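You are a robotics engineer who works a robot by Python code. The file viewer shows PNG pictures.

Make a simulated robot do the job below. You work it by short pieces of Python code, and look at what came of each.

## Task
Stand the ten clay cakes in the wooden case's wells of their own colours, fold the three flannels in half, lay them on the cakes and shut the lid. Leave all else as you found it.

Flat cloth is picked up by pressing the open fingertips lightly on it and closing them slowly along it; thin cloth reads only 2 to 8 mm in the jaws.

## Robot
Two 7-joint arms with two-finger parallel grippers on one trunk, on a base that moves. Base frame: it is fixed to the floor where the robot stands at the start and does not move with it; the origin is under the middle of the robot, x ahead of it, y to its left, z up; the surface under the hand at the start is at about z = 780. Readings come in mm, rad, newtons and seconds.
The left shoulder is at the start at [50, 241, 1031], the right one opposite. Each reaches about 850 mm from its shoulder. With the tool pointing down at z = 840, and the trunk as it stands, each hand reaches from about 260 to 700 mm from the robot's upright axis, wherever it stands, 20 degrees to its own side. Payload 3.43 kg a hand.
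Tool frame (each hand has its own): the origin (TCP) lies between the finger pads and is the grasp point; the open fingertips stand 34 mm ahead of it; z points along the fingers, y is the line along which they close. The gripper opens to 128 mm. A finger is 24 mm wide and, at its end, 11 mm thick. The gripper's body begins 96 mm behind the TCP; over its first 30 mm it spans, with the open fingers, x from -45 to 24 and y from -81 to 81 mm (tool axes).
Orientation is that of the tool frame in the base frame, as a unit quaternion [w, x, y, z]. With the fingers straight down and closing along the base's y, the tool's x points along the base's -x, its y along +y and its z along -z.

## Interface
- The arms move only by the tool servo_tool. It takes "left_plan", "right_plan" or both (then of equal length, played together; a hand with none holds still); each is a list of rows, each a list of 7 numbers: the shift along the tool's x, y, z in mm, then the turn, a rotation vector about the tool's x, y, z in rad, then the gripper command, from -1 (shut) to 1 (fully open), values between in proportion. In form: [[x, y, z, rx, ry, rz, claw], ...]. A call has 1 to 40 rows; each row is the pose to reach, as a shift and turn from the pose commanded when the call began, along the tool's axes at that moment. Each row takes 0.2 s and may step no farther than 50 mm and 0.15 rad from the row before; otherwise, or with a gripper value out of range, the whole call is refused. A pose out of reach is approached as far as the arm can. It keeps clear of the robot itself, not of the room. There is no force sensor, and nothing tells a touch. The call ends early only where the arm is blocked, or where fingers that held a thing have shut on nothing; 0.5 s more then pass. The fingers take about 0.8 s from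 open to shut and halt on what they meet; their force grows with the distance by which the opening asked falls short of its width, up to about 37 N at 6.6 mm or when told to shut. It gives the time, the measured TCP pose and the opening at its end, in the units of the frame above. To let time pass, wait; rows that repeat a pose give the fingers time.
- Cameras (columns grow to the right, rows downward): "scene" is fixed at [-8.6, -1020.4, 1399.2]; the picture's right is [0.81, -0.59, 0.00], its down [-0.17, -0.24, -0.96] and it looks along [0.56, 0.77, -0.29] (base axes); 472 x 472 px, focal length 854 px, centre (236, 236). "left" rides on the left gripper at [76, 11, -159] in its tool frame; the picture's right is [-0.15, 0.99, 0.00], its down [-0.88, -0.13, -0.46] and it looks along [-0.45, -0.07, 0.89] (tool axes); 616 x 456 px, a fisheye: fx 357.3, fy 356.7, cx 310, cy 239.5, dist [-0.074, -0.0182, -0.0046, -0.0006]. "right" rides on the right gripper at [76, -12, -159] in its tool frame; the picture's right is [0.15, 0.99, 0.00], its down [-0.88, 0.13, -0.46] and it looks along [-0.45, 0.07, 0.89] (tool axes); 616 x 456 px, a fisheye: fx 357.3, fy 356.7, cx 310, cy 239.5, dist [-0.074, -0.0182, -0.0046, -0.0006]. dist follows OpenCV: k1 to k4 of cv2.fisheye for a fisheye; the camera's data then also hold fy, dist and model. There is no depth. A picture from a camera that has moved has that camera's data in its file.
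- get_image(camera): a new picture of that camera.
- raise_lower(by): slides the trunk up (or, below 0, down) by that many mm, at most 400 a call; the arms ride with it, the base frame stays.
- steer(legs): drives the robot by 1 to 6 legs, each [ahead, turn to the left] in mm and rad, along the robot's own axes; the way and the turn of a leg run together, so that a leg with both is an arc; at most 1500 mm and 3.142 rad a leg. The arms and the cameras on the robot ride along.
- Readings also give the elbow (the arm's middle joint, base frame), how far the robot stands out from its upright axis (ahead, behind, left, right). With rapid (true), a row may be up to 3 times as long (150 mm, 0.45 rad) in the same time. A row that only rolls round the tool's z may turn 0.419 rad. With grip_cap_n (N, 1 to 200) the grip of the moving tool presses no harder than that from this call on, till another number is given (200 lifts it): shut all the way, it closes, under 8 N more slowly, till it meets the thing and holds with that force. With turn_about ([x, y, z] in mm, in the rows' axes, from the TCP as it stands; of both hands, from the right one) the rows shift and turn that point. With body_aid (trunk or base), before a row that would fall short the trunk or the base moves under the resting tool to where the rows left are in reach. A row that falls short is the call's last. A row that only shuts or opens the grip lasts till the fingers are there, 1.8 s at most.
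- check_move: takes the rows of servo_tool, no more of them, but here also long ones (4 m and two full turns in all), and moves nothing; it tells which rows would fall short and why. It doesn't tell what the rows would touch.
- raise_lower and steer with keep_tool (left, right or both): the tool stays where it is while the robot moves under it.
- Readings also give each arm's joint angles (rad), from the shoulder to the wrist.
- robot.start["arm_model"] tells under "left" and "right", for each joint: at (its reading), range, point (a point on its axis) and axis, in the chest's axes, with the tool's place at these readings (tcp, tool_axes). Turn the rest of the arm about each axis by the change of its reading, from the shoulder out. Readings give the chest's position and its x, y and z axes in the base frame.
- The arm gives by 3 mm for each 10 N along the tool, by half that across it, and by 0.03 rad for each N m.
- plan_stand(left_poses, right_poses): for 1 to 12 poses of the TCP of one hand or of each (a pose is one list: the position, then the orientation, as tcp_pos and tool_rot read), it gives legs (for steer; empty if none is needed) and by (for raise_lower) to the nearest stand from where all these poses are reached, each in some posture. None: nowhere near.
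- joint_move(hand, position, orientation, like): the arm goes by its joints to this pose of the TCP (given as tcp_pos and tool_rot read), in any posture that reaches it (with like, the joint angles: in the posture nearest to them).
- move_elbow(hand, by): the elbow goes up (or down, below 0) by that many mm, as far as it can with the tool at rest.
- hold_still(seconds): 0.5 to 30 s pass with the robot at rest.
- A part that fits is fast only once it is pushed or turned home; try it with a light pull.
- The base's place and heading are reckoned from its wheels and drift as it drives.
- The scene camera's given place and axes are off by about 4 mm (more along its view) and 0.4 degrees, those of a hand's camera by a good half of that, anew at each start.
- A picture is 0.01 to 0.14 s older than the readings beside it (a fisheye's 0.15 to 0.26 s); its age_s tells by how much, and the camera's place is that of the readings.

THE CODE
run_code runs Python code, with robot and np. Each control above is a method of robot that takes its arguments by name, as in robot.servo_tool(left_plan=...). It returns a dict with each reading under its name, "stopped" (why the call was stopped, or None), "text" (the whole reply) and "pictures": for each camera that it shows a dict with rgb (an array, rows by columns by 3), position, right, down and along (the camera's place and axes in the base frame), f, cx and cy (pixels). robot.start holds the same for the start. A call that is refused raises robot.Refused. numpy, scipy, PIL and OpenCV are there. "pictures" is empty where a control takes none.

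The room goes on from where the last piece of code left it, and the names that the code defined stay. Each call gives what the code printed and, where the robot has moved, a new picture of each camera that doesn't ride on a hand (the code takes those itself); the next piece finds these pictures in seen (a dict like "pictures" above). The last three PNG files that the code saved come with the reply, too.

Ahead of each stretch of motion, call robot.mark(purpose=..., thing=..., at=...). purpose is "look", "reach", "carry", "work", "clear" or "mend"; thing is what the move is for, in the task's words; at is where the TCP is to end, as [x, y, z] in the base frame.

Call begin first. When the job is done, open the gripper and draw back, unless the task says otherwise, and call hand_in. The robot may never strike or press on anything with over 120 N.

Request:
begin()

```text
The code runs in /workdir/runs/start0.
time: 0.0
left_tcp_pos: [439.6, 27.4, 1091.5]
left_tool_rot: [0.0, 0.0, 1.0, 0.001]
left_finger_gap: 127.9
left_joint angles: [2.445, 0.106, -1.963, 1.145, 2.457, -1.733, 0.932]
left_elbow: [255.0, 256.0, 1264.0]
right_tcp_pos: [382.4, -334.3, 1082.4]
right_tool_rot: [0.0, 0.0, 1.0, 0.0]
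right_finger_gap: 127.9
right_joint angles: [-0.22, 2.351, 0.618, 1.62, -0.782, 1.761, -2.676]
right_elbow: [115.0, -453.0, 1248.0]
trunk travel left (down, up): [-202.0, 199.0]
robot x, y, heading: [1.8, -0.7, 0.001]
stands out: [490.0, 280.0, 330.0, 530.0]
chest position: [-0.0, 0.0, 1030.6]
chest axes: [[1.0, 0.0, 0.0], [0.0, 1.0, 0.0], [0.0, 0.0, 1.0]]
at 0 s; pictures: scene
```

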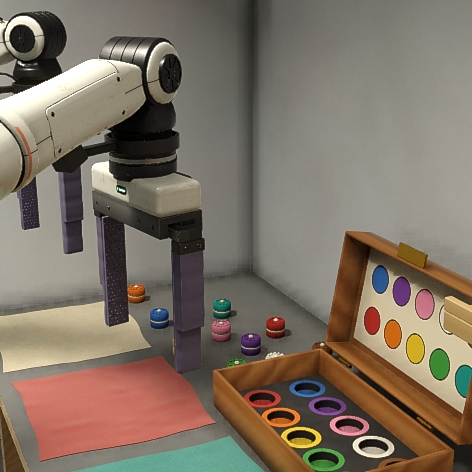

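```python
from PIL import Image
import json
print(robot.start.keys())
print(robot.start['text'] if 'text' in robot.start else '')
print(robot.start['arm_model'])
P={}
for c in ['scene','left','right']:
    r=robot.get_image(camera=c)
    p=r['pictures'][c]; P[c]=p
    print(c,{k:v for k,v in p.items() if k!='rgb'})
    im=Image.fromarray(p['rgb']); im=im.resize((im.width*2,im.height*2),Image.LANCZOS); im.save(f'{c}0.png')
```

```text
dict_keys(['stopped', 'text', 'time', 'left_tcp_pos', 'left_tool_rot', 'left_finger_gap', 'left_joint angles', 'left_elbow', 'right_tcp_pos', 'right_tool_rot', 'right_finger_gap', 'right_joint angles', 'right_elbow', 'trunk travel left (down, up)', 'robot x, y, heading', 'stands out', 'chest position', 'chest axes', 'pictures', 'arm_model'])
time: 0.0
left_tcp_pos: [439.6, 27.4, 1091.5]
left_tool_rot: [0.0, 0.0, 1.0, 0.001]
left_finger_gap: 127.9
left_joint angles: [2.445, 0.106, -1.963, 1.145, 2.457, -1.733, 0.932]
left_elbow: [255.0, 256.0, 1264.0]
right_tcp_pos: [382.4, -334.3, 1082.4]
right_tool_rot: [0.0, 0.0, 1.0, 0.0]
right_finger_gap: 127.9
right_joint angles: [-0.22, 2.351, 0.618, 1.62, -0.782, 1.761, -2.676]
right_elbow: [115.0, -453.0, 1248.0]
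trunk travel left (down, up): [-202.0, 199.0]
robot x, y, heading: [1.8, -0.7, 0.001]
stands out: [490.0, 280.0, 330.0, 530.0]
chest position: [-0.0, 0.0, 1030.6]
chest axes: [[1.0, 0.0, 0.0], [0.0, 1.0, 0.0], [0.0, 0.0, 1.0]]
{'left': {'at': [2.44608, 0.10577, -1.9628, 1.14441, 2.45742, -1.73346, 0.93218], 'range': [[-1.15192, 2.96706], [-0.40143, 2.56563], [-2.56563, 2.56563], [0.03491, 2.51327], [-2.86234, 2.86234], [-2.00713, 2.00713], [-3.00197, 3.00197]], 'point': [[50.0, 176.7, 0.0], [50.0, 241.1, 0.0], [109.3, 251.0, 71.0], [254.7, 255.5, 233.3], [319.7, 188.9, 264.0], [439.6, 27.1, 296.9], [439.6, 27.2, 241.9]], 'axis': [[0.0, -1.0, 0.0], [-0.7677, 0.0, 0.6408], [-0.6372, -0.1057, -0.7634], [0.6836, 0.3799, -0.6232], [-0.5875, 0.793, -0.1611], [-0.8035, -0.5954, -0.0007], [0.0, -0.0011, 1.0]], 'slides': [False, False, False, False, False, False, False], 'tcp': [439.6, 27.4, 60.9], 'tool_axes': [[-1.0, 0.0009, 0.0], [0.0009, 1.0, 0.0011], [0.0, 0.0011, -1.0]]}, 'right': {'at': [-0.22061, 2.35131, 0.61732, 1.62036, -0.78138, 1.76051, -2.67489], 'range': [[-1.15192, 2.96706], [-0.40143, 2.56563], [-2.56563, 2.56563], [0.03491, 2.51327], [-2.86234, 2.86234], [-2.00713, 2.00713], [-3.00197, 3.00197]], 'point': [[50.0, -176.8, 0.0], [50.0, -241.2, 0.0], [64.3, -307.2, 63.8], [115.5, -453.3, 217.3], [203.6, -424.6, 249.3], [382.5, -334.5, 287.8], [382.5, -334.4, 232.8]], 'axis': [[0.0, -1.0, 0.0], [-0.9757, 0.0, 0.2189], [0.154, -0.7106, 0.6865], [-0.438, 0.5737, 0.6921], [0.877, 0.442, 0.1886], [-0.4502, 0.8929, 0.0007], [-0.0003, 0.0006, -1.0]], 'slides': [False, False, False, False, False, False, False], 'tcp': [382.4, -334.3, 51.8], 'tool_axes': [[-1.0, -0.0003, 0.0003], [-0.0003, 1.0, 0.0006], [-0.0003, 0.0006, -1.0]]}}
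scene {'position': array([   -8.6, -1020.4,  1399.2]), 'right': array([ 0.8081, -0.589 ,  0.    ]), 'down': array([-0.1737, -0.2383, -0.9555]), 'along': array([ 0.5628,  0.7722, -0.2949]), 'f': 854.1, 'cx': 236.0, 'cy': 236.0, 'age_s': 0.103}
left {'position': array([ 362.7,   38.5, 1251.1]), 'right': array([1.469e-01, 9.891e-01, 7.000e-04]), 'down': array([ 0.8803, -0.1312,  0.4559]), 'along': array([ 0.451 , -0.0664, -0.8901]), 'f': 357.3, 'cx': 310.0, 'cy': 239.5, 'fy': 356.7, 'dist': array([-0.074 , -0.0182, -0.0046, -0.0006]), 'model': 'fisheye', 'age_s': 0.161}
right {'position': array([ 305.6, -345.3, 1241.4]), 'right': array([-1.469e-01,  9.892e-01,  3.000e-04]), 'down': array([0.8803, 0.1306, 0.456 ]), 'along': array([ 0.451 ,  0.0672, -0.89  ]), 'f': 357.3, 'cx': 310.0, 'cy': 239.5, 'fy': 356.7, 'dist': array([-0.074 , -0.0182, -0.0046, -0.0006]), 'model': 'fisheye', 'age_s': 0.229}
at 0 s; pictures: scene0.png, left0.png, right0.png
```

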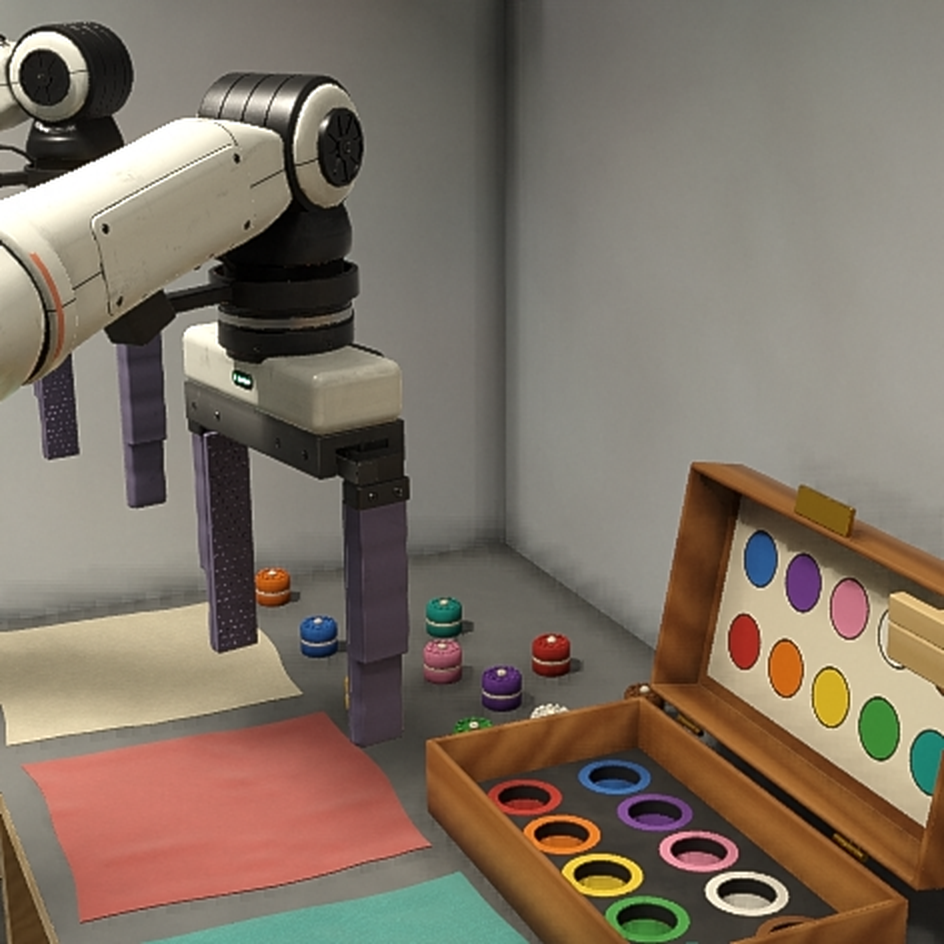

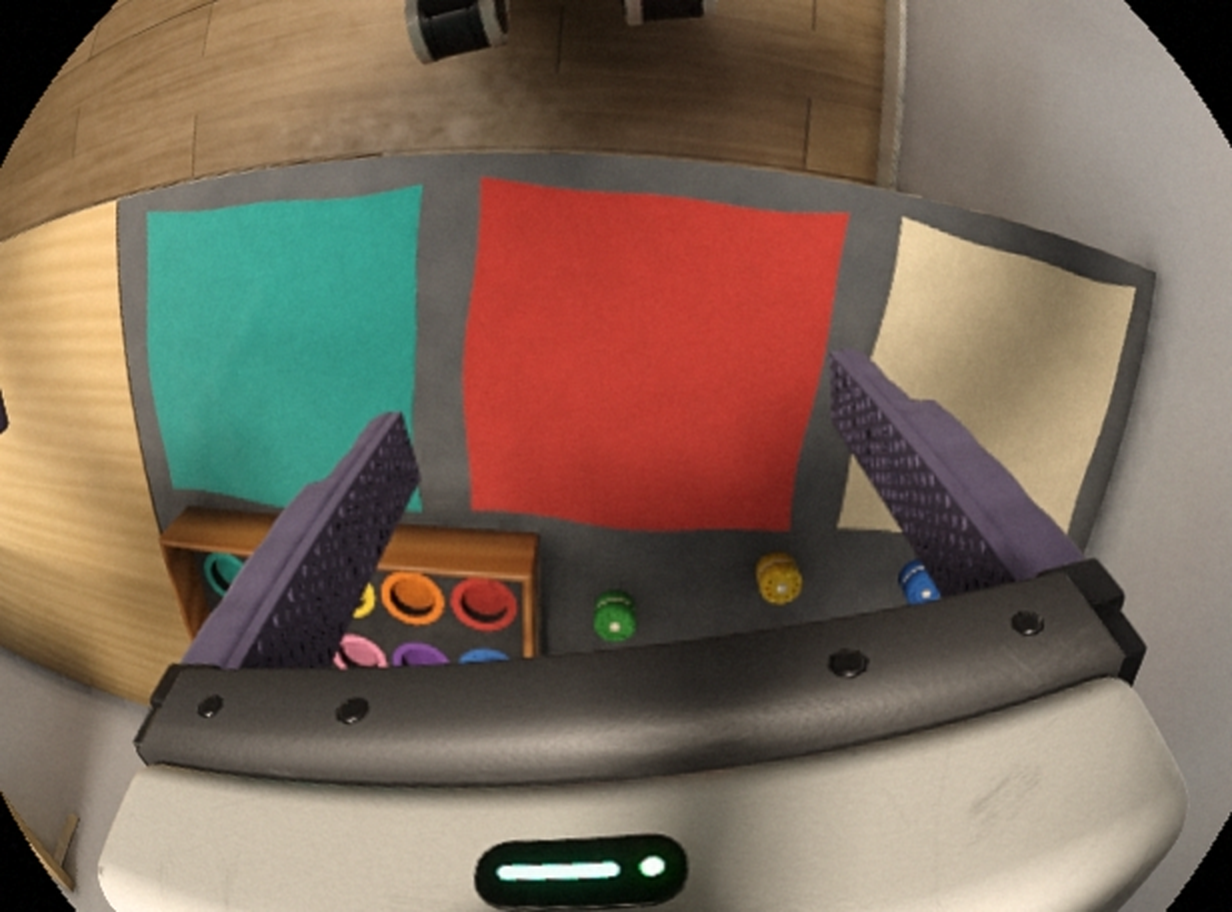

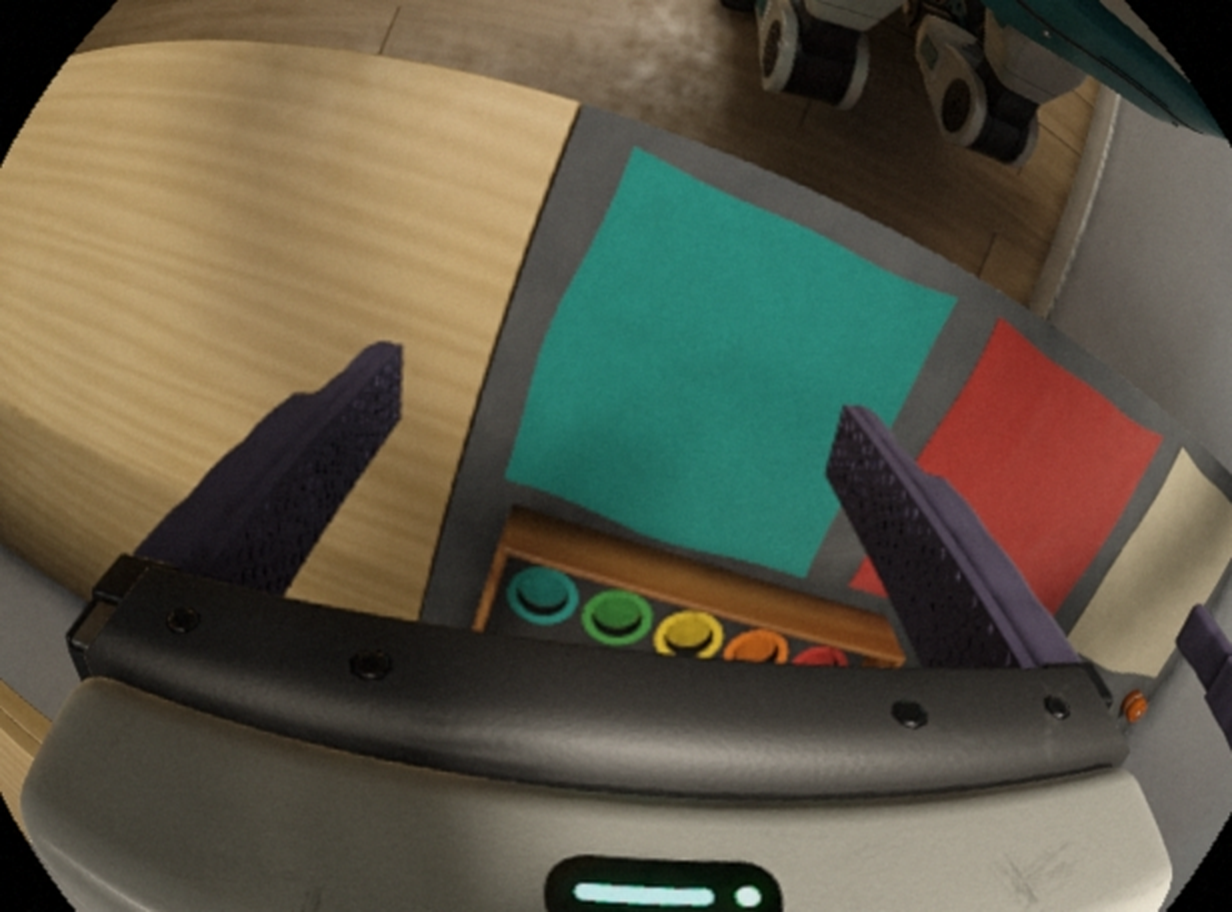

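```python
import cv2
from scipy.spatial.transform import Rotation as Rot
np.set_printoptions(precision=1,suppress=True,linewidth=150)
def ray(p,u,v):
    if p.get('model')=='fisheye':
        K=np.array([[p['f'],0,p['cx']],[0,p['fy'],p['cy']],[0,0,1]])
        x=(u-p['cx'])/p['f']; y=(v-p['cy'])/p['fy']
        td=np.hypot(x,y); t=td; k=p['dist']
        for i in range(30):
            f=t*(1+k[0]*t**2+k[1]*t**4+k[2]*t**6+k[3]*t**8)-td
            df=1+3*k[0]*t**2+5*k[1]*t**4+7*k[2]*t**6+9*k[3]*t**8
            t-=f/df
        s=np.sin(t)/max(td,1e-9)
        d=np.array([x*s,y*s,np.cos(t)])
    else:
        d=np.array([(u-p['cx'])/p['f'],(v-p['cy'])/p['f'],1.])
    d=d[0]*p['right']+d[1]*p['down']+d[2]*p['along']
    return d/np.linalg.norm(d)
def hit(p,u,v,z):
    d=ray(p,u,v); o=np.array(p['position']); return o+d*(z-o[2])/d[2]
def proj(p,X):
    X=np.atleast_2d(np.array(X,float))-p['position']
    x=X@p['right'];y=X@p['down'];z=X@p['along']
    if p.get('model')=='fisheye':
        r=np.hypot(x,y);t=np.arctan2(r,z);k=p['dist']
        td=t*(1+k[0]*t**2+k[1]*t**4+k[2]*t**6+k[3]*t**8)
        s=td/np.maximum(r,1e-9)
        return np.stack([p['cx']+p['f']*x*s,p['cy']+p['fy']*y*s],-1)
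    return np.stack([p['cx']+p['f']*x/z,p['cy']+p['f']*y/z],-1)
def tri(obs):
    A=np.zeros((3,3));b=np.zeros(3)
    for p,u,v in obs:
        d=ray(p,u,v);M=np.eye(3)-np.outer(d,d);A+=M;b+=M@p['position']
    X=np.linalg.solve(A,b)
    res=[float(np.linalg.norm(np.cross(X-p['position'],ray(p,u,v)))) for p,u,v in obs]
    return X,np.round(res,1)
def ortho(p,z,x0,x1,y0,y1,s=2,name=None,grid=50):
    # picture: up = +x, left = +y
    xs=np.arange(x1,x0,-1/s); ys=np.arange(y1,y0,-1/s)
    X,Y=np.meshgrid(xs,ys,indexing='ij')
    uv=proj(p,np.stack([X.ravel(),Y.ravel(),np.full(X.size,z)],-1)).reshape(X.shape+(2,)).astype(np.float32)
    im=cv2.remap(np.ascontiguousarray(p['rgb']),uv[...,0],uv[...,1],cv2.INTER_CUBIC)
    if grid:
        for x in np.arange(np.ceil(x0/grid)*grid,x1,grid):
            r=int((x1-x)*s); ov=im.copy(); cv2.line(ov,(0,r),(im.shape[1],r),(255,255,255),1); im=cv2.addWeighted(ov,.3,im,.7,0); cv2.putText(im,str(int(x)),(2,r-2),0,0.45,(255,255,0),1)
        for y in np.arange(np.ceil(y0/grid)*grid,y1,grid):
            c=int((y1-y)*s); ov=im.copy(); cv2.line(ov,(c,0),(c,im.shape[0]),(255,255,255),1); im=cv2.addWeighted(ov,.3,im,.7,0); cv2.putText(im,str(int(y)),(c+2,14),0,0.45,(255,255,0),1)
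    if name: Image.fromarray(im).save(name)
    return im
def crop(p,u0,v0,u1,v1,s,name):
    im=Image.fromarray(p['rgb']).crop((u0,v0,u1,v1)); im=im.resize((im.width*s,im.height*s),Image.BICUBIC); im.save(name)
S,L,R=P['scene'],P['left'],P['right']
def h(*a): return [(p,u/2-.25,v/2-.25) for p,u,v in a]
print('red far-left',tri(h((S,328,713),(L,790,530))))
print('red far-right',tri(h((S,431,846),(L,472,509),(R,851,585))))
print('red near-right',tri(h((S,83,919),(L,482,177),(R,1001,319))))
print('red near-left',tri(h((S,24,765),(L,850,212),(R,1163,436))))
print('teal far-left',tri(h((S,461,873),(L,421,512),(R,807,577))))
print('teal far-right',tri(h((L,172,487),(R,506,478))))
print('teal near-right',tri(h((L,147,212),(R,635,146))))
print('teal near-left',tri(h((L,423,185),(R,958,297))))
print('beige far-right',tri(h((S,302,693),(L,837,527))))
print('beige near-right',tri(h((S,7,743),(L,902,217),(R,1185,448))))
print('case front left top',tri(h((S,427,741),(L,536,578),(R,905,662))))
print('case front right top',tri(h((L,163,541),(R,504,546))))
print('red well',tri(h((S,525,797),(L,484,604))))
print('orange well',tri(h((S,561,834),(L,413,598),(R,757,653))))
print('green cake',tri(h((S,473,724),(L,615,627))))
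print('blue cake',tri(h((S,319,621),(L,926,593))))
ortho(L,780,150,700,-550,650,1,'oL.png')
ortho(S,780,200,1000,-550,650,1,'oS.png')
crop(S,110,220,472,472,4,'cS.png')
```

```text
red far-left (array([674.4, 130.3, 771.4]), array([3., 3.]))
red far-right (array([ 611. , -111.7,  779.4]), array([4.8, 2.3, 5.9]))
red near-right (array([367.2, -53.3, 779.5]), array([6. , 1.2, 5.6]))
red near-left (array([422. , 188.8, 778.9]), array([7.8, 0.4, 7.8]))
teal far-left (array([ 607.8, -153.4,  778.7]), array([4.8, 2.7, 6.4]))
teal far-right (array([ 547.1, -392.9,  786. ]), array([0.2, 0.2]))
teal near-right (array([ 304.5, -336.5,  781.4]), array([1.4, 1.4]))
teal near-left (array([359.6, -93.5, 783.2]), array([2.8, 2.8]))
beige far-right (array([673.1, 169.1, 776.9]), array([1.6, 1.6]))
beige near-right (array([424.8, 227.5, 783.8]), array([7.7, 1.7, 9.2]))
case front left top (array([644.3, -62.4, 834.4]), array([3.5, 1.9, 4.7]))
case front right top (array([ 574.2, -385.7,  834.7]), array([0.3, 0.3]))
red well (array([ 692.2, -122.6,  794.9]), array([1.8, 1.8]))
orange well (array([ 677.8, -178.9,  796.1]), array([3.8, 2.1, 4.6]))
green cake (array([720.4, -18.9, 806.4]), array([1.6, 1.6]))
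blue cake (array([737.3, 245.6, 803.5]), array([1.9, 1.9]))
at 0 s; pictures: oL.png, oS.png, cS.png
```

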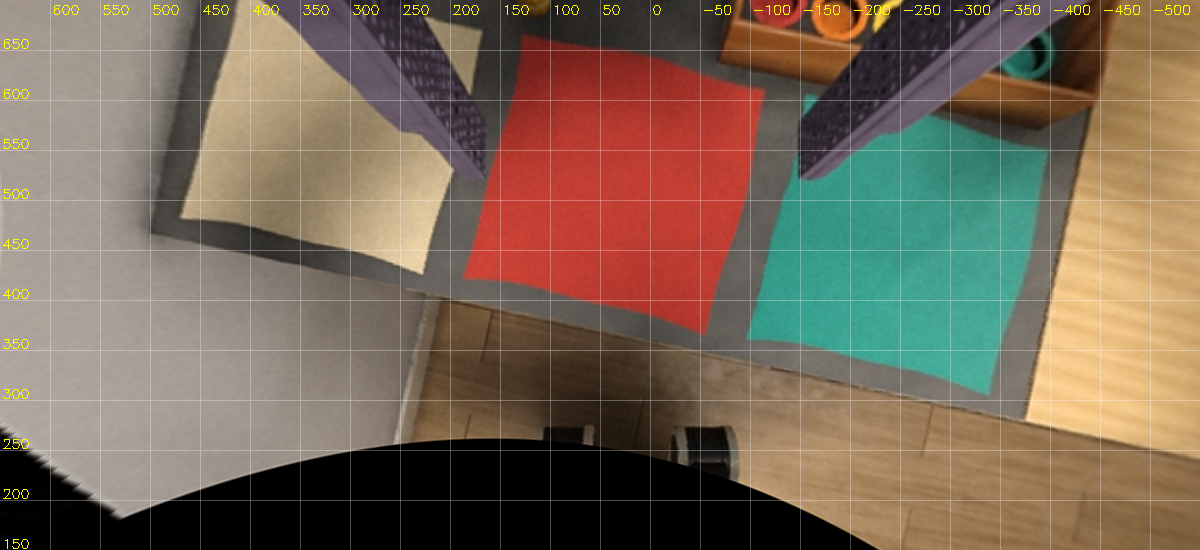

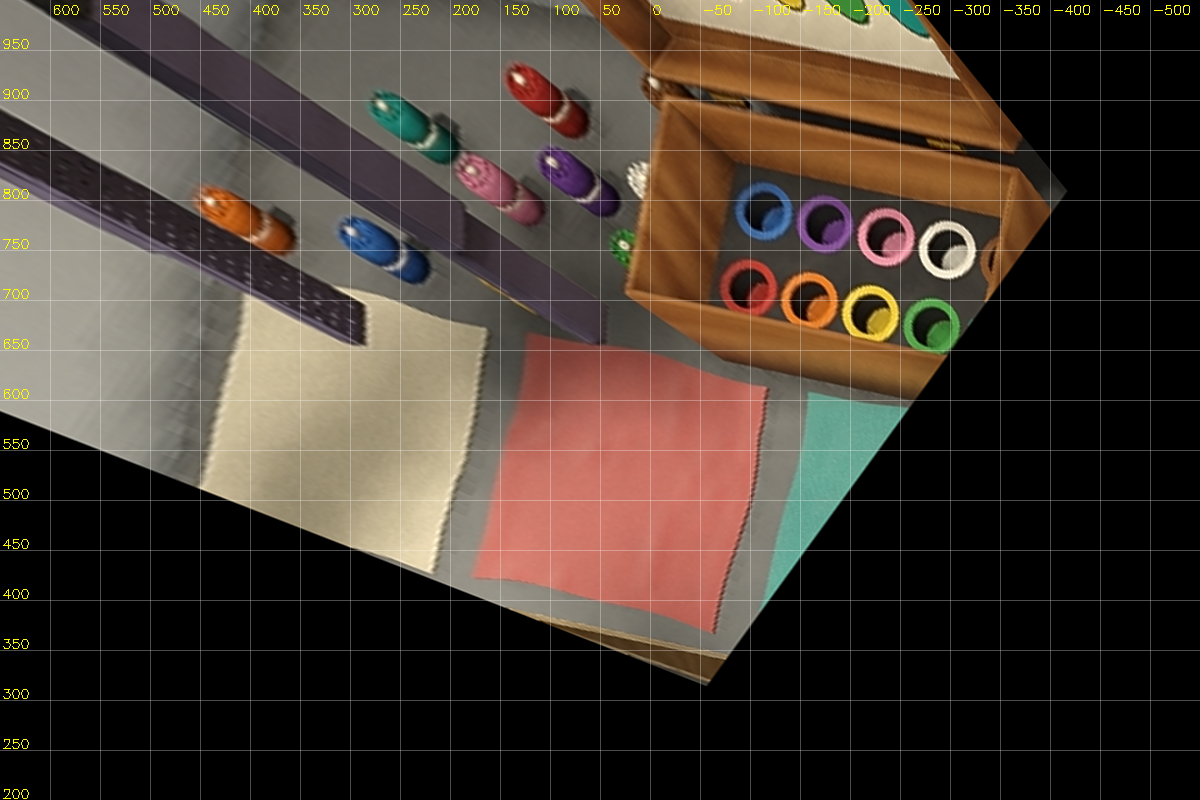

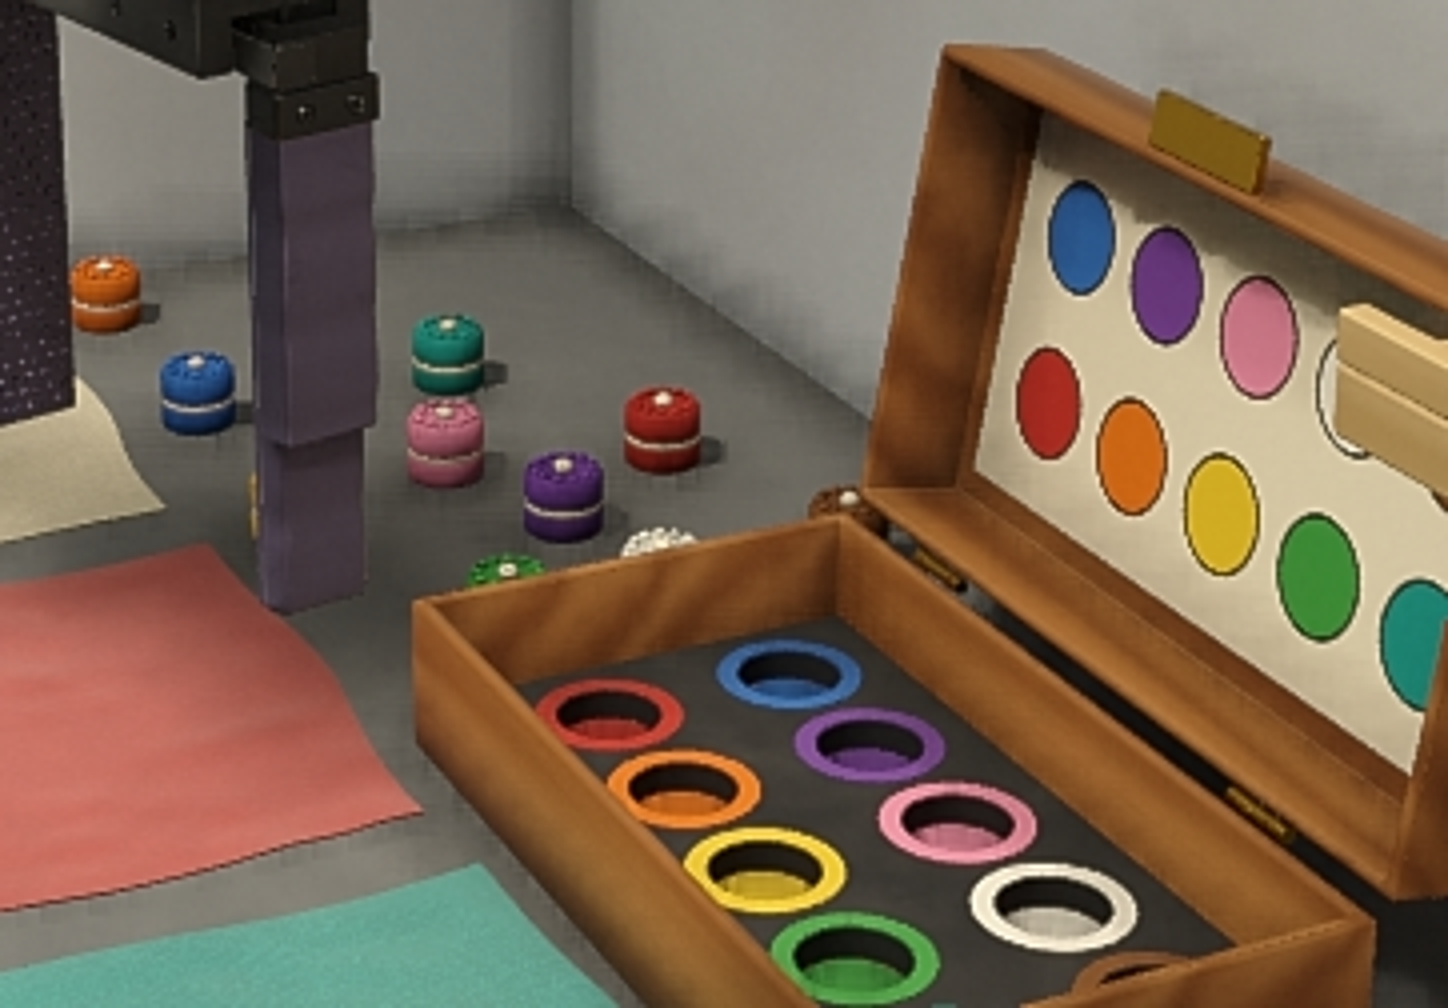

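```python
def s4(u,v): return (110+u/4-.375,220+v/4-.375)
th=np.radians(-12.5)
def T(X): 
    X=np.array(X,float); c,s=np.cos(th),np.sin(th)
    return np.array([c*X[0]+s*X[1],-s*X[0]+c*X[1],*X[2:]])
print('room corner',T(hit(S,*s4(572,205),780)),'back wall pt',T(hit(S,*s4(860,415),780)),'left wall pt',T(hit(S,*s4(200,268),780)))
print('table front',T(hit(L,1155/2,271/2,780)),T(hit(L,117/2,201/2,780)),T(hit(L,600/2,153/2,780)),T(hit(R,580/2,103/2,780)))
print('left wall on floor',T(hit(L,883/2,150/2,0)),T(hit(L,886/2,10/2,0)))
tops={'orange':(105,265),'blue':(196,361),'teal':(447,324),'pink':(444,411),'purple':(563,465),'red':(663,398),'green':(507,570),'white':(660,538),'brown':(849,498)}
for k,(u,v) in tops.items(): print(k,hit(S,*s4(u,v),809),T(hit(S,*s4(u,v),809)))
print('yellow',hit(L,783/2,591/2,809),T(hit(L,783/2,591/2,809)))
print('green',hit(L,615/2,627/2,809),'blue',hit(L,926/2,593/2,809),'orange',hit(R,1140/2,708/2,809))
wl={'blue':(788,675),'purple':(869,745),'pink':(957,823),'white':(1053,907),'red':(610,715),'orange':(683,789),'yellow':(765,870),'green':(854,959)}
for k,(u,v) in wl.items(): print('well',k,T(hit(S,*s4(u,v),795)))
for n,(u,v) in {'FL':(413,601),'BL':(843,515),'BR':(1371,915)}.items(): print(n,T(hit(S,*s4(u,v),835)))
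print('FL bottom',T(hit(S,*s4(416,742),780)))
crop(R,330,0,616,140,4,'a.png'); crop(L,150,0,480,100,4,'b.png')
im=np.hstack([cv2.resize(S['rgb'][380:472,0:92],(600,600),interpolation=cv2.INTER_CUBIC),cv2.resize(S['rgb'][280:372,380:472],(600,600),interpolation=cv2.INTER_CUBIC)]); Image.fromarray(im).save('c.png')
print(T(tri(h((L,425,60),(R,770,95)))[0]),tri(h((L,425,60),(R,770,95))))
```

```text
room corner [945.6 590.9 780. ] back wall pt [946.3 273.8 780. ] left wall pt [729.2 579.2 780. ]
table front [347.1 590.  780. ] [ 355.9 -302.8  780. ] [350.6 103.8 780. ] [ 353.3 -305.5  780. ]
left wall on floor [280.5 591.2   0. ] [-17.9 581.7   0. ]
orange [762.1 371.9 809. ] [663.5 528.1 809. ]
blue [733.3 237.9 809. ] [664.4 391.  809. ]
teal [852.6 208.  809. ] [787.4 387.6 809. ]
pink [791.4 123.3 809. ] [745.9 291.6 809. ]
purple [798.5  45.6 809. ] [769.7 217.3 809. ]
red [878.7  77.9 809. ] [841.  266.3 809. ]
green [719.  -23.1 809. ] [707.  133.1 809. ]
white [786.5 -35.5 809. ] [775.6 135.5 809. ]
brown [874.2 -51.3 809. ] [864.6 139.1 809. ]
yellow [703.1 117.2 809. ] [661.1 266.6 809. ]
green [716.8 -17.8 809. ] blue [730.9 243.4 809. ] orange [752.5 391.6 809. ]
well blue [779.9  33.3 795. ]
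well purple [781. -27. 795.]
well pink [781.5 -88.5 795. ]
well white [ 782.3 -149.2  795. ]
well red [704.3  31.5 795. ]
well orange [704.5 -28.8 795. ]
well yellow [705.4 -89.7 795. ]
well green [ 705.9 -150.5  795. ]
FL [642.6  73.  835. ]
BL [825.9  75.9 835. ]
BR [ 832.5 -248.8  835. ]
FL bottom [640.9  67.  780. ]
[ 232.8 -131.6  382.5] (array([ 198.8, -178.9,  382.5]), array([4.2, 4.2]))
at 0 s; pictures: a.png, b.png, c.png
```

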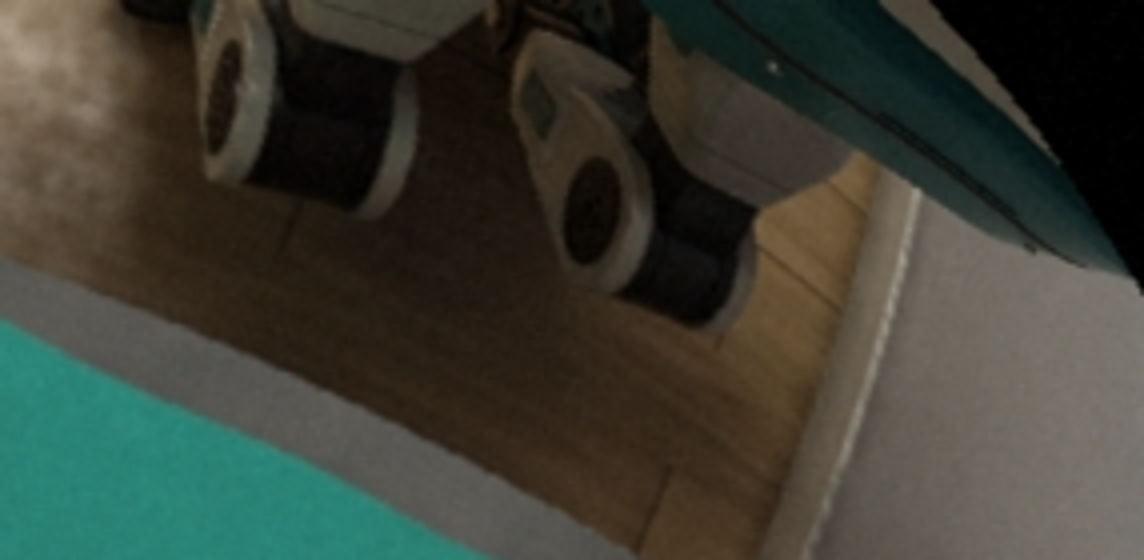

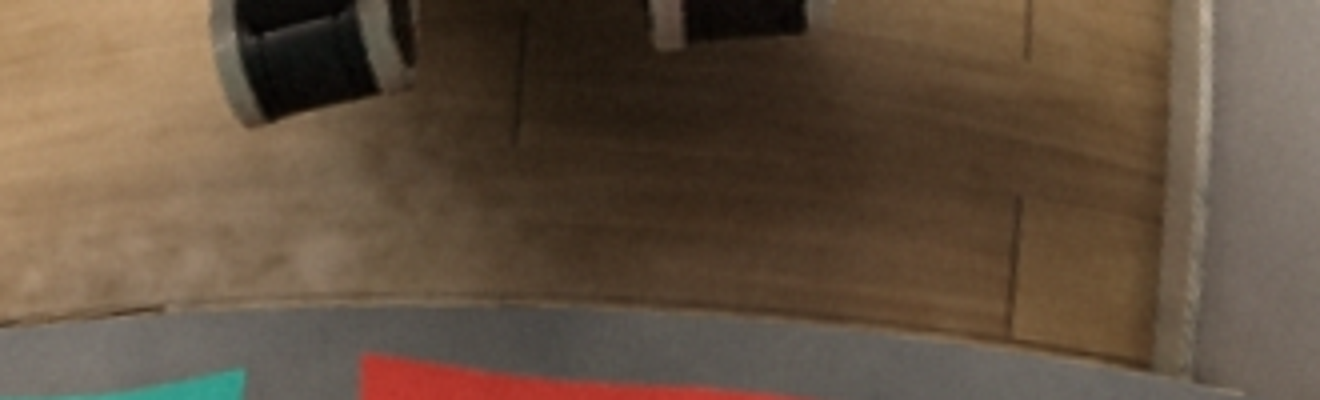

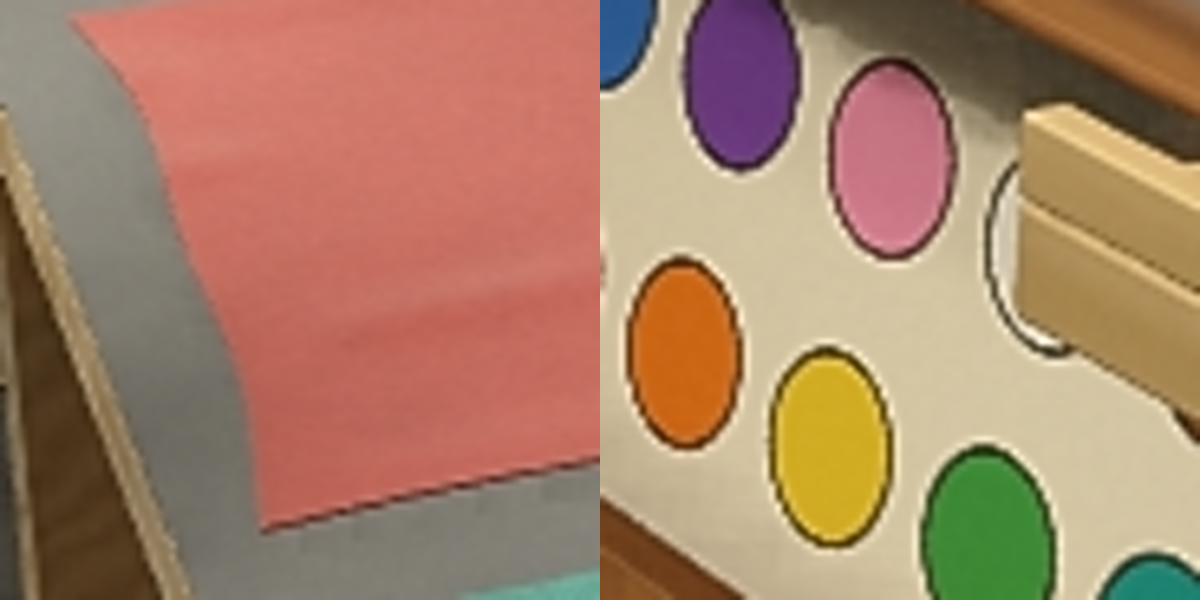

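```python
for z in [1300,1250,1200,1150,1100,1050,1000]:
    X=hit(S,445,297,z); print(z,X,T(X),proj(L,X),proj(R,X))
def enh(p,u0,v0,u1,v1,s):
    a=p['rgb'][v0:v1,u0:u1].astype(float)/255
    a=(a**0.7*255).astype(np.uint8)
    return cv2.resize(a,None,fx=s,fy=s,interpolation=cv2.INTER_CUBIC)
Image.fromarray(np.hstack([enh(L,0,256,130,456,5),enh(R,0,256,130,456,5)])).save('a.png')
```

```text
1300 [ 195.8 -853.5 1300. ] [ 375.9 -790.9 1300. ] [[-12.8 236.8]] [[124.4 187.6]]
1250 [ 298.8 -769.3 1250. ] [ 458.2 -686.4 1250. ] [[-42.7 260.9]] [[  1.9 197.3]]
1200 [ 401.8 -685.2 1200. ] [ 540.6 -582.  1200. ] [[-56.1 294.1]] [[-59.9 262.1]]
1150 [ 504.8 -601.1 1150. ] [ 622.9 -477.6 1150. ] [[-45.1 333.9]] [[-13.1 354.1]]
1100 [ 607.8 -516.9 1100. ] [ 705.3 -373.1 1100. ] [[ -6.5 374.7]] [[ 94.4 419.5]]
1050 [ 710.8 -432.8 1050. ] [ 787.6 -268.7 1050. ] [[ 54.5 409.4]] [[190.8 449.6]]
1000 [ 813.8 -348.7 1000. ] [ 870.  -164.3 1000. ] [[125.5 433.4]] [[258.5 461.1]]
at 0 s; pictures: a.png
```

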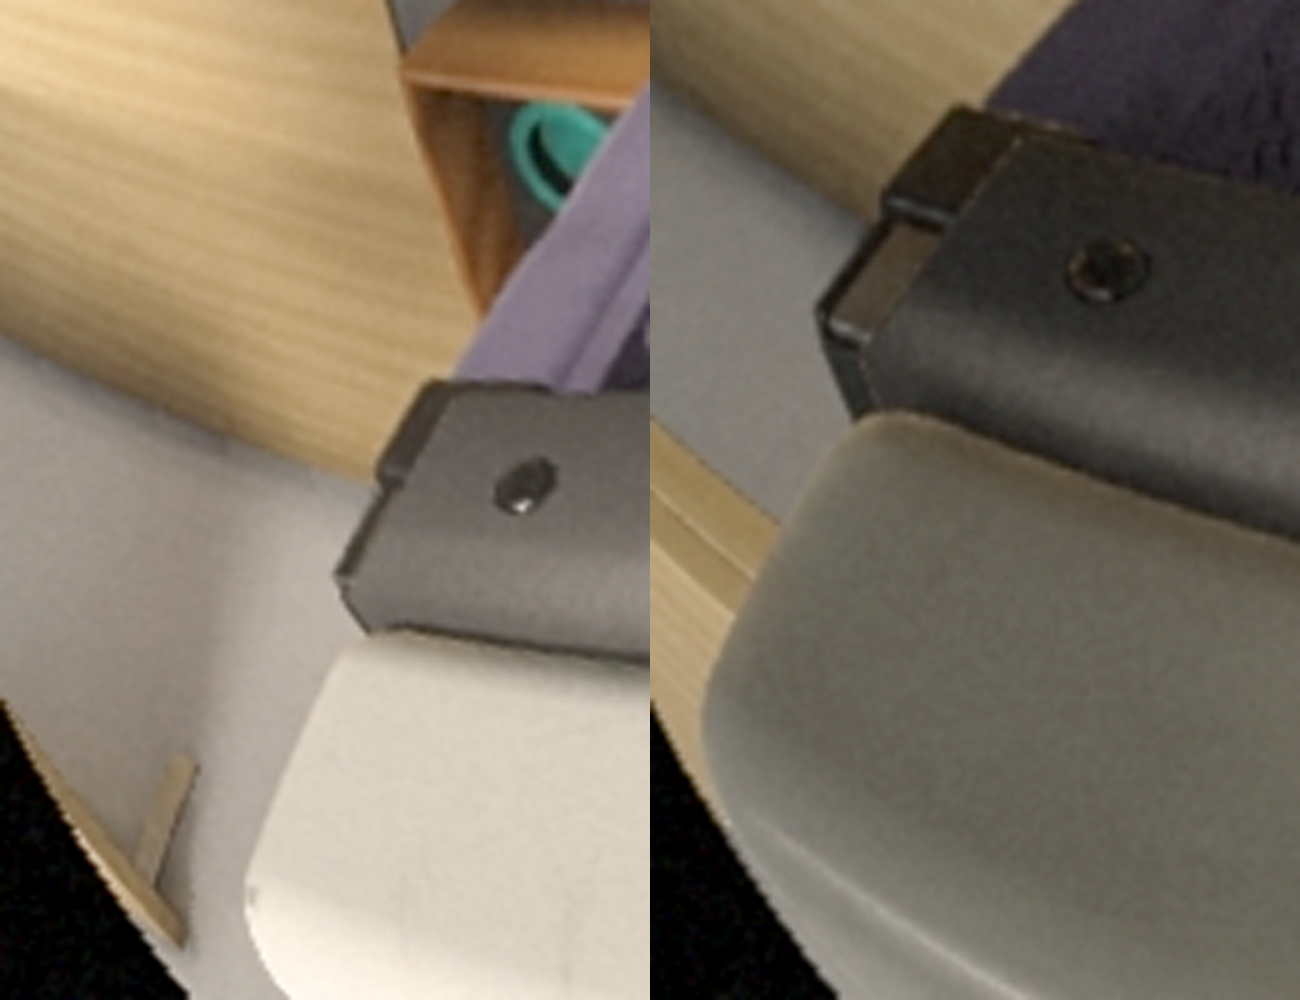

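```python
U=np.array([np.cos(th),np.sin(th),0]); V=np.array([-np.sin(th),np.cos(th),0]); Z=np.array([0,0,1.])
def hitp(p,u,v,n,d):
    r=ray(p,u,v);o=p['position'];return o+r*(d-n@o)/(n@r)
print('shelf back-left',T(hitp(L,184/5,256+945/5,U,946)))
print('bracket',T(hitp(L,190/5,256+760/5,U,946)))
for vv in [-280,-300,-320,-340]: print(vv,T(hitp(S,445,297,V,vv)),T(hitp(S,444.5,320,V,vv)))
for uu in [700,750,800]: print(uu,T(hitp(R,0,256+415/5,U,uu)),T(hitp(R,0,256+490/5,U,uu)),T(hitp(R,0,256+570/5,U,uu)))
print('lid top-left rim',T(hitp(S,*s4(946,46),V,76)),'lid top-left back',T(hitp(S,*s4(1045,50),V,76)),'lid bottom-left',T(hitp(S,*s4(866,488),V,76)),'lid bottom right',T(hitp(S,*s4(1392,897),V,-249)))
for uv in [(1160,91),(1270,138),(1258,194),(1150,143)]:
    print('tab',[T(hitp(S,*s4(*uv),V,vv)) for vv in (-65,-108)])
AM=robot.start['arm_model']
def fk(side,q,full=False):
    m=AM[side]; Rm=np.eye(3); t=np.zeros(3); pts=[];axs=[]
    for i in range(7):
        a=np.array(m['axis'][i]);a/=np.linalg.norm(a);p=np.array(m['point'][i])
        pts.append(Rm@p+t);axs.append(Rm@a)
        Ri=Rot.from_rotvec(a*(q[i]-m['at'][i])).as_matrix()
        t=Rm@(p-Ri@p)+t; Rm=Rm@Ri
    X=Rm@np.array(m['tcp'])+t; A=Rm@np.array(m['tool_axes']).T
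    return (X,A,np.array(pts),np.array(axs)) if full else (X,A)
for s in ['left','right']:
    X,A,pts,axs=fk(s,robot.start[s+'_joint angles'],True); print(X,pts,np.linalg.norm(pts[3]-pts[1]),np.linalg.norm(pts[5]-pts[3]))
def B(X):
    X=np.array(X,float); return X[0]*U+X[1]*V+X[2]*Z
def ori(yaw,tilt=0,roll=0):
    # yaw (deg, table frame), tilt: fingers lean outward about closing axis
    R0=np.array([[-1,0,0],[0,1,0],[0,0,-1.]])
    return Rot.from_euler('z',th+np.radians(yaw)).as_matrix()@Rot.from_euler('y',-np.radians(tilt)).as_matrix()@Rot.from_euler('x',np.radians(roll)).as_matrix()@R0
def quat(Rm):
    q=Rot.from_matrix(Rm).as_quat(); return [q[3],q[0],q[1],q[2]]
def pose(X,Rm): return list(map(float,X))+list(map(float,quat(Rm)))
print(ori(0,20))
for tl in [0,15,25]:
    ps=[pose(B([663,528,818]),ori(40,tl)),pose(B([841,266,818]),ori(0,tl)),pose(B([865,139,818]),ori(0,tl)),pose(B([783,-211,830]),ori(0,tl))]
    r=robot.plan_stand(left_poses=ps); print(r['text'])
```

```text
shelf back-left [ 946.  -422.5 1114.2]
bracket [ 946.  -459.7 1000.9]
-280 [ 778.7 -280.  1055.4] [ 780.5 -280.  1027.6]
-300 [ 763. -300. 1065.] [ 764.7 -300.  1037.9]
-320 [ 747.2 -320.  1074.6] [ 748.8 -320.  1048.3]
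-340 [ 731.4 -340.  1084.1] [ 733.  -340.  1058.6]
700 [ 700.  -533.3 1083.6] [ 700.  -520.5 1103.5] [ 700.  -508.6 1124.5]
750 [ 750.  -573.4 1059.4] [ 750.  -558.7 1082.4] [ 750.  -545.  1106.7]
800 [ 800.  -613.5 1035.3] [ 800.  -596.9 1061.3] [ 800.  -581.3 1088.8]
lid top-left rim [ 864.4   76.  1022.7] lid top-left back [ 908.8   76.  1015.7] lid bottom-left [836.   76.  844.7] lid bottom right [ 839.8 -249.   839.6]
tab [array([ 864.5,  -65. , 1045.6]), array([ 834.5, -108. , 1061.9])]
tab [array([ 911.7,  -65. , 1022.4]), array([ 879.5, -108. , 1039.7])]
tab [array([ 908.3,  -65. , 1002.1]), array([ 876.2, -108. , 1020.4])]
tab [array([ 861.7,  -65. , 1027.2]), array([ 831.8, -108. , 1044.4])]
[439.8  27.5  60.3] [[ 50.  176.7   0. ]
 [ 50.  241.1   0. ]
 [109.4 251.   70.9]
 [255.  255.6 233.1]
 [320.  189.  263.7]
 [439.9  27.1 296.3]
 [439.9  27.3 241.3]] 310.7061962927595 300.66514600546054
[ 382.4 -334.4   52.2] [[  50.  -176.8    0. ]
 [  50.  -241.2    0. ]
 [  64.3 -307.2   63.8]
 [ 115.3 -453.4  217.3]
 [ 203.4 -424.7  249.4]
 [ 382.2 -334.6  288.2]
 [ 382.3 -334.5  233.2]] 310.63797379825553 300.6205090160831
[[-0.9  0.2  0.3]
 [ 0.2  1.  -0.1]
 [-0.3  0.  -0.9]]
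legs: [[0.0, 0.464], [167.7, 0.0], [0.0, -2.035]]
by: 0.0
legs: [[0.0, 0.464], [167.7, 0.0], [0.0, -2.035]]
by: 0.0
legs: [[0.0, -0.785], [106.1, 0.0], [0.0, -0.262]]
by: 0.0
at 0 s; pictures: scene
```

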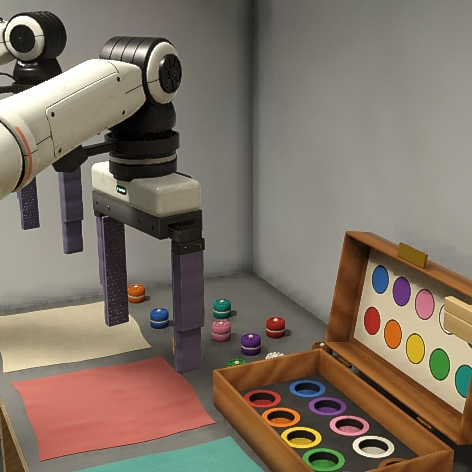

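```python
print('left knee',tri([(L,355,7),(R,507.5,82.5)]), 'wheel',hit(R,330+150/4,25/4,80))
def ik(side,q,X,A,n=60):
    q=np.array(q,float); rng=np.array(AM[side]['range'])
    for i in range(n):
        x,a,pts,axs=fk(side,q,True)
        e=np.r_[(X-x)/300,Rot.from_matrix(A@a.T).as_rotvec()]
        if np.linalg.norm(e)<1e-4:break
        J=np.vstack([np.cross(axs,x-pts).T/300,axs.T])
        w=1/(1+ (0.15/np.maximum(np.minimum(q-rng[:,0],rng[:,1]-q),1e-3))**2)
        dq=w*(J.T@np.linalg.solve((J*w)@J.T+1e-4*np.eye(6),e))
        dq*=min(1,0.2/np.abs(dq).max()); q=np.clip(q+dq,rng[:,0],rng[:,1])
    return q,np.linalg.norm(e[:3])*300,pts
def boxpts(x,y,z,n=5):
    g=np.meshgrid(np.linspace(*x,n),np.linspace(*y,n*2),np.linspace(*z,n)); return np.stack([a.ravel() for a in g],-1)
def gpts(gap=44):
    g=gap/2
    return np.vstack([boxpts((-45,24),(-81,81),(-160,-96),9),boxpts((-45,45),(-50,50),(-285,-160)),boxpts((45,100),(-30,30),(-185,-145),3),
      boxpts((-12,12),(g,g+11),(-10,34),4),boxpts((-12,12),(-g-11,-g),(-10,34),4),boxpts((-13,13),(g,g+17),(-96,-10),4),boxpts((-13,13),(-g-17,-g),(-96,-10),4)])
def dbox(p,lo,hi):
    d=np.maximum(np.array(lo)-p,p-np.array(hi)); return (np.linalg.norm(np.maximum(d,0),axis=1)+np.minimum(d.max(1),0)).min()
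def clear(X,A,gap=44):
    p=gpts(gap)@A.T+X; p=np.stack([p@U,p@V,p[:,2]],-1)
    a=np.radians(9.5); q=p-[835,0,838]; pl=np.stack([q[:,0]*np.cos(a)-q[:,2]*np.sin(a),q[:,1],q[:,0]*np.sin(a)+q[:,2]*np.cos(a)],-1)
    return dict(left=round(588-p[:,1].max()),back=round(946-p[:,0].max()),lid=round(dbox(pl,[0,-250,0],[45,76,190])),
      case=round(min(dbox(p,[642,67,780],[829,74,835]),dbox(p,[642,-250,780],[829,-243,835]),dbox(p,[642,-250,780],[649,74,835]),dbox(p,[822,-250,780],[829,74,835]))))
cakes={k:T(hit(S,*s4(u,v),809))[:2] for k,(u,v) in tops.items()}; cakes['yellow']=np.array([661,263.])
wells={k:np.array([781 if i<5 else 705,32.5-60.7*(i%5)]) for i,k in enumerate('blue purple pink white brown red orange yellow green teal'.split())}
def tcp_for(tip,A): return np.array(tip)-34*A[:,2]
def chest(bu,bv,hd,z=1031):
    return B([bu,bv,z]),Rot.from_euler('z',th+np.radians(hd)).as_matrix()
c0,Rc=chest(70,-20,-45)
yawc=dict(orange=65,blue=25,teal=20,pink=10,purple=0,red=5,green=0,white=-10,brown=-50,yellow=10)
yaww={k:(-10 if k in('brown','teal','white','green') else 0) for k in wells}
q=robot.start['left_joint angles']
for k in ['green','yellow','blue','orange','pink','purple','white','teal','red','brown']:
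    tl=18 if k=='brown' else 12
    for nm,xy,yw,z in [('cake',cakes[k],yawc[k],796),('well',wells[k],yaww[k],800)]:
        A=ori(yw,tl);X=tcp_for(B([*xy,z]),A)
        q,e,pts=ik('left',q,Rc.T@(X-c0),Rc.T@A)
        print(k,nm,np.round(q,2).tolist(),round(e,1),'reach',round(np.linalg.norm(pts[5]-pts[1])),'elbow',T(Rc@pts[3]+c0),clear(X,A,46 if nm=='cake' else 38))
```

```text
left knee (array([193.8, 172.6, 390.6]), array([3.9, 3.9])) wheel [  27.8 -198.4   80. ]
green cake [2.86, 1.96, -2.44, 1.95, 1.15, -1.92, 0.84] 0.0 reach 377 elbow [471.  332.1 924.3] {'left': 374, 'back': 222, 'lid': 124, 'case': 19}
green well [2.29, 0.73, -2.57, 1.6, 1.91, -1.07, 1.19] 0.0 reach 454 elbow [ 550.7  121.1 1175.8] {'left': 647, 'back': 210, 'lid': 114, 'case': 29}
yellow cake [2.44, 2.22, -1.86, 2.02, 1.12, -2.01, 0.67] 0.0 reach 359 elbow [384.  373.5 896.5] {'left': 242, 'back': 254, 'lid': 192, 'case': 131}
yellow well [2.37, 0.92, -2.57, 1.73, 1.77, -1.17, 1.37] 0.0 reach 426 elbow [ 551.5  179.1 1159.4] {'left': 596, 'back': 224, 'lid': 123, 'case': 35}
blue cake [2.39, 2.28, -1.65, 1.75, 0.97, -2.01, 0.5] 0.0 reach 422 elbow [363.3 379.9 893.9] {'left': 116, 'back': 232, 'lid': 283, 'case': 237}
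blue well [2.45, 1.26, -2.57, 1.58, 1.63, -1.32, 1.0] 0.0 reach 458 elbow [ 538.6  265.7 1100.5] {'left': 474, 'back': 148, 'lid': 49, 'case': 4}
orange cake [2.56, 2.15, -1.52, 1.27, 0.51, -2.01, 0.66] 0.0 reach 514 elbow [407.8 366.3 904.3] {'left': 10, 'back': 202, 'lid': 384, 'case': 339}
orange well [2.46, 1.17, -2.57, 1.84, 1.63, -1.3, 1.32] 0.0 reach 401 elbow [ 542.   246.7 1122.5] {'left': 535, 'back': 224, 'lid': 123, 'case': 35}
pink cake [2.82, 2.1, -2.08, 1.63, 0.88, -2.01, 0.4] 0.0 reach 448 elbow [446.4 335.1 893. ] {'left': 214, 'back': 169, 'lid': 157, 'case': 154}
pink well [2.24, 0.84, -2.57, 1.39, 1.91, -1.14, 1.1] 0.0 reach 494 elbow [ 560.5  147.2 1151.3] {'left': 596, 'back': 148, 'lid': 49, 'case': 29}
purple cake [2.97, 2.01, -2.36, 1.62, 0.99, -1.93, 0.44] 0.0 reach 450 elbow [474.1 322.6 911.9] {'left': 290, 'back': 159, 'lid': 87, 'case': 103}
purple well [2.34, 1.05, -2.57, 1.51, 1.77, -1.21, 1.07] 0.0 reach 473 elbow [ 553.9  209.3 1132.9] {'left': 535, 'back': 148, 'lid': 49, 'case': 29}
white cake [2.82, 1.74, -2.57, 1.64, 1.31, -1.65, 0.56] 0.0 reach 446 elbow [495.3 330.5 986.3] {'left': 362, 'back': 140, 'lid': 66, 'case': 23}
white well [2.16, 0.67, -2.57, 1.25, 2.05, -1.08, 0.9] 0.0 reach 518 elbow [ 559.6   93.4 1155.7] {'left': 647, 'back': 134, 'lid': 39, 'case': 24}
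teal cake [2.97, 2.0, -2.06, 1.21, 0.68, -1.91, 0.22] 0.0 reach 525 elbow [473.  327.  917.9] {'left': 118, 'back': 115, 'lid': 232, 'case': 235}
teal well [2.21, 0.52, -2.57, 1.41, 2.07, -1.04, 1.15] 0.0 reach 490 elbow [ 541.8   55.  1179.9] {'left': 707, 'back': 210, 'lid': 114, 'case': 1}
red cake [2.9, 1.72, -2.57, 1.17, 1.23, -1.62, 0.37] 0.0 reach 531 elbow [499.5 327.5 993.4] {'left': 240, 'back': 81, 'lid': 109, 'case': 136}
red well [2.6, 1.45, -2.57, 1.92, 1.48, -1.49, 1.2] 0.0 reach 383 elbow [ 520.2  304.2 1063.4] {'left': 474, 'back': 224, 'lid': 123, 'case': 4}
brown cake [2.46, 1.43, -2.57, 1.09, 1.88, -1.25, -0.52] 0.0 reach 543 elbow [ 525.6  297.  1063.5] {'left': 305, 'back': 18, 'lid': 37, 'case': 38}
brown well [2.11, 0.52, -2.57, 1.2, 2.02, -1.0, 1.03] 0.0 reach 526 elbow [ 550.7   45.4 1158. ] {'left': 704, 'back': 148, 'lid': 47, 'case': 1}
at 0 s; pictures: none, as the robot has not moved
```

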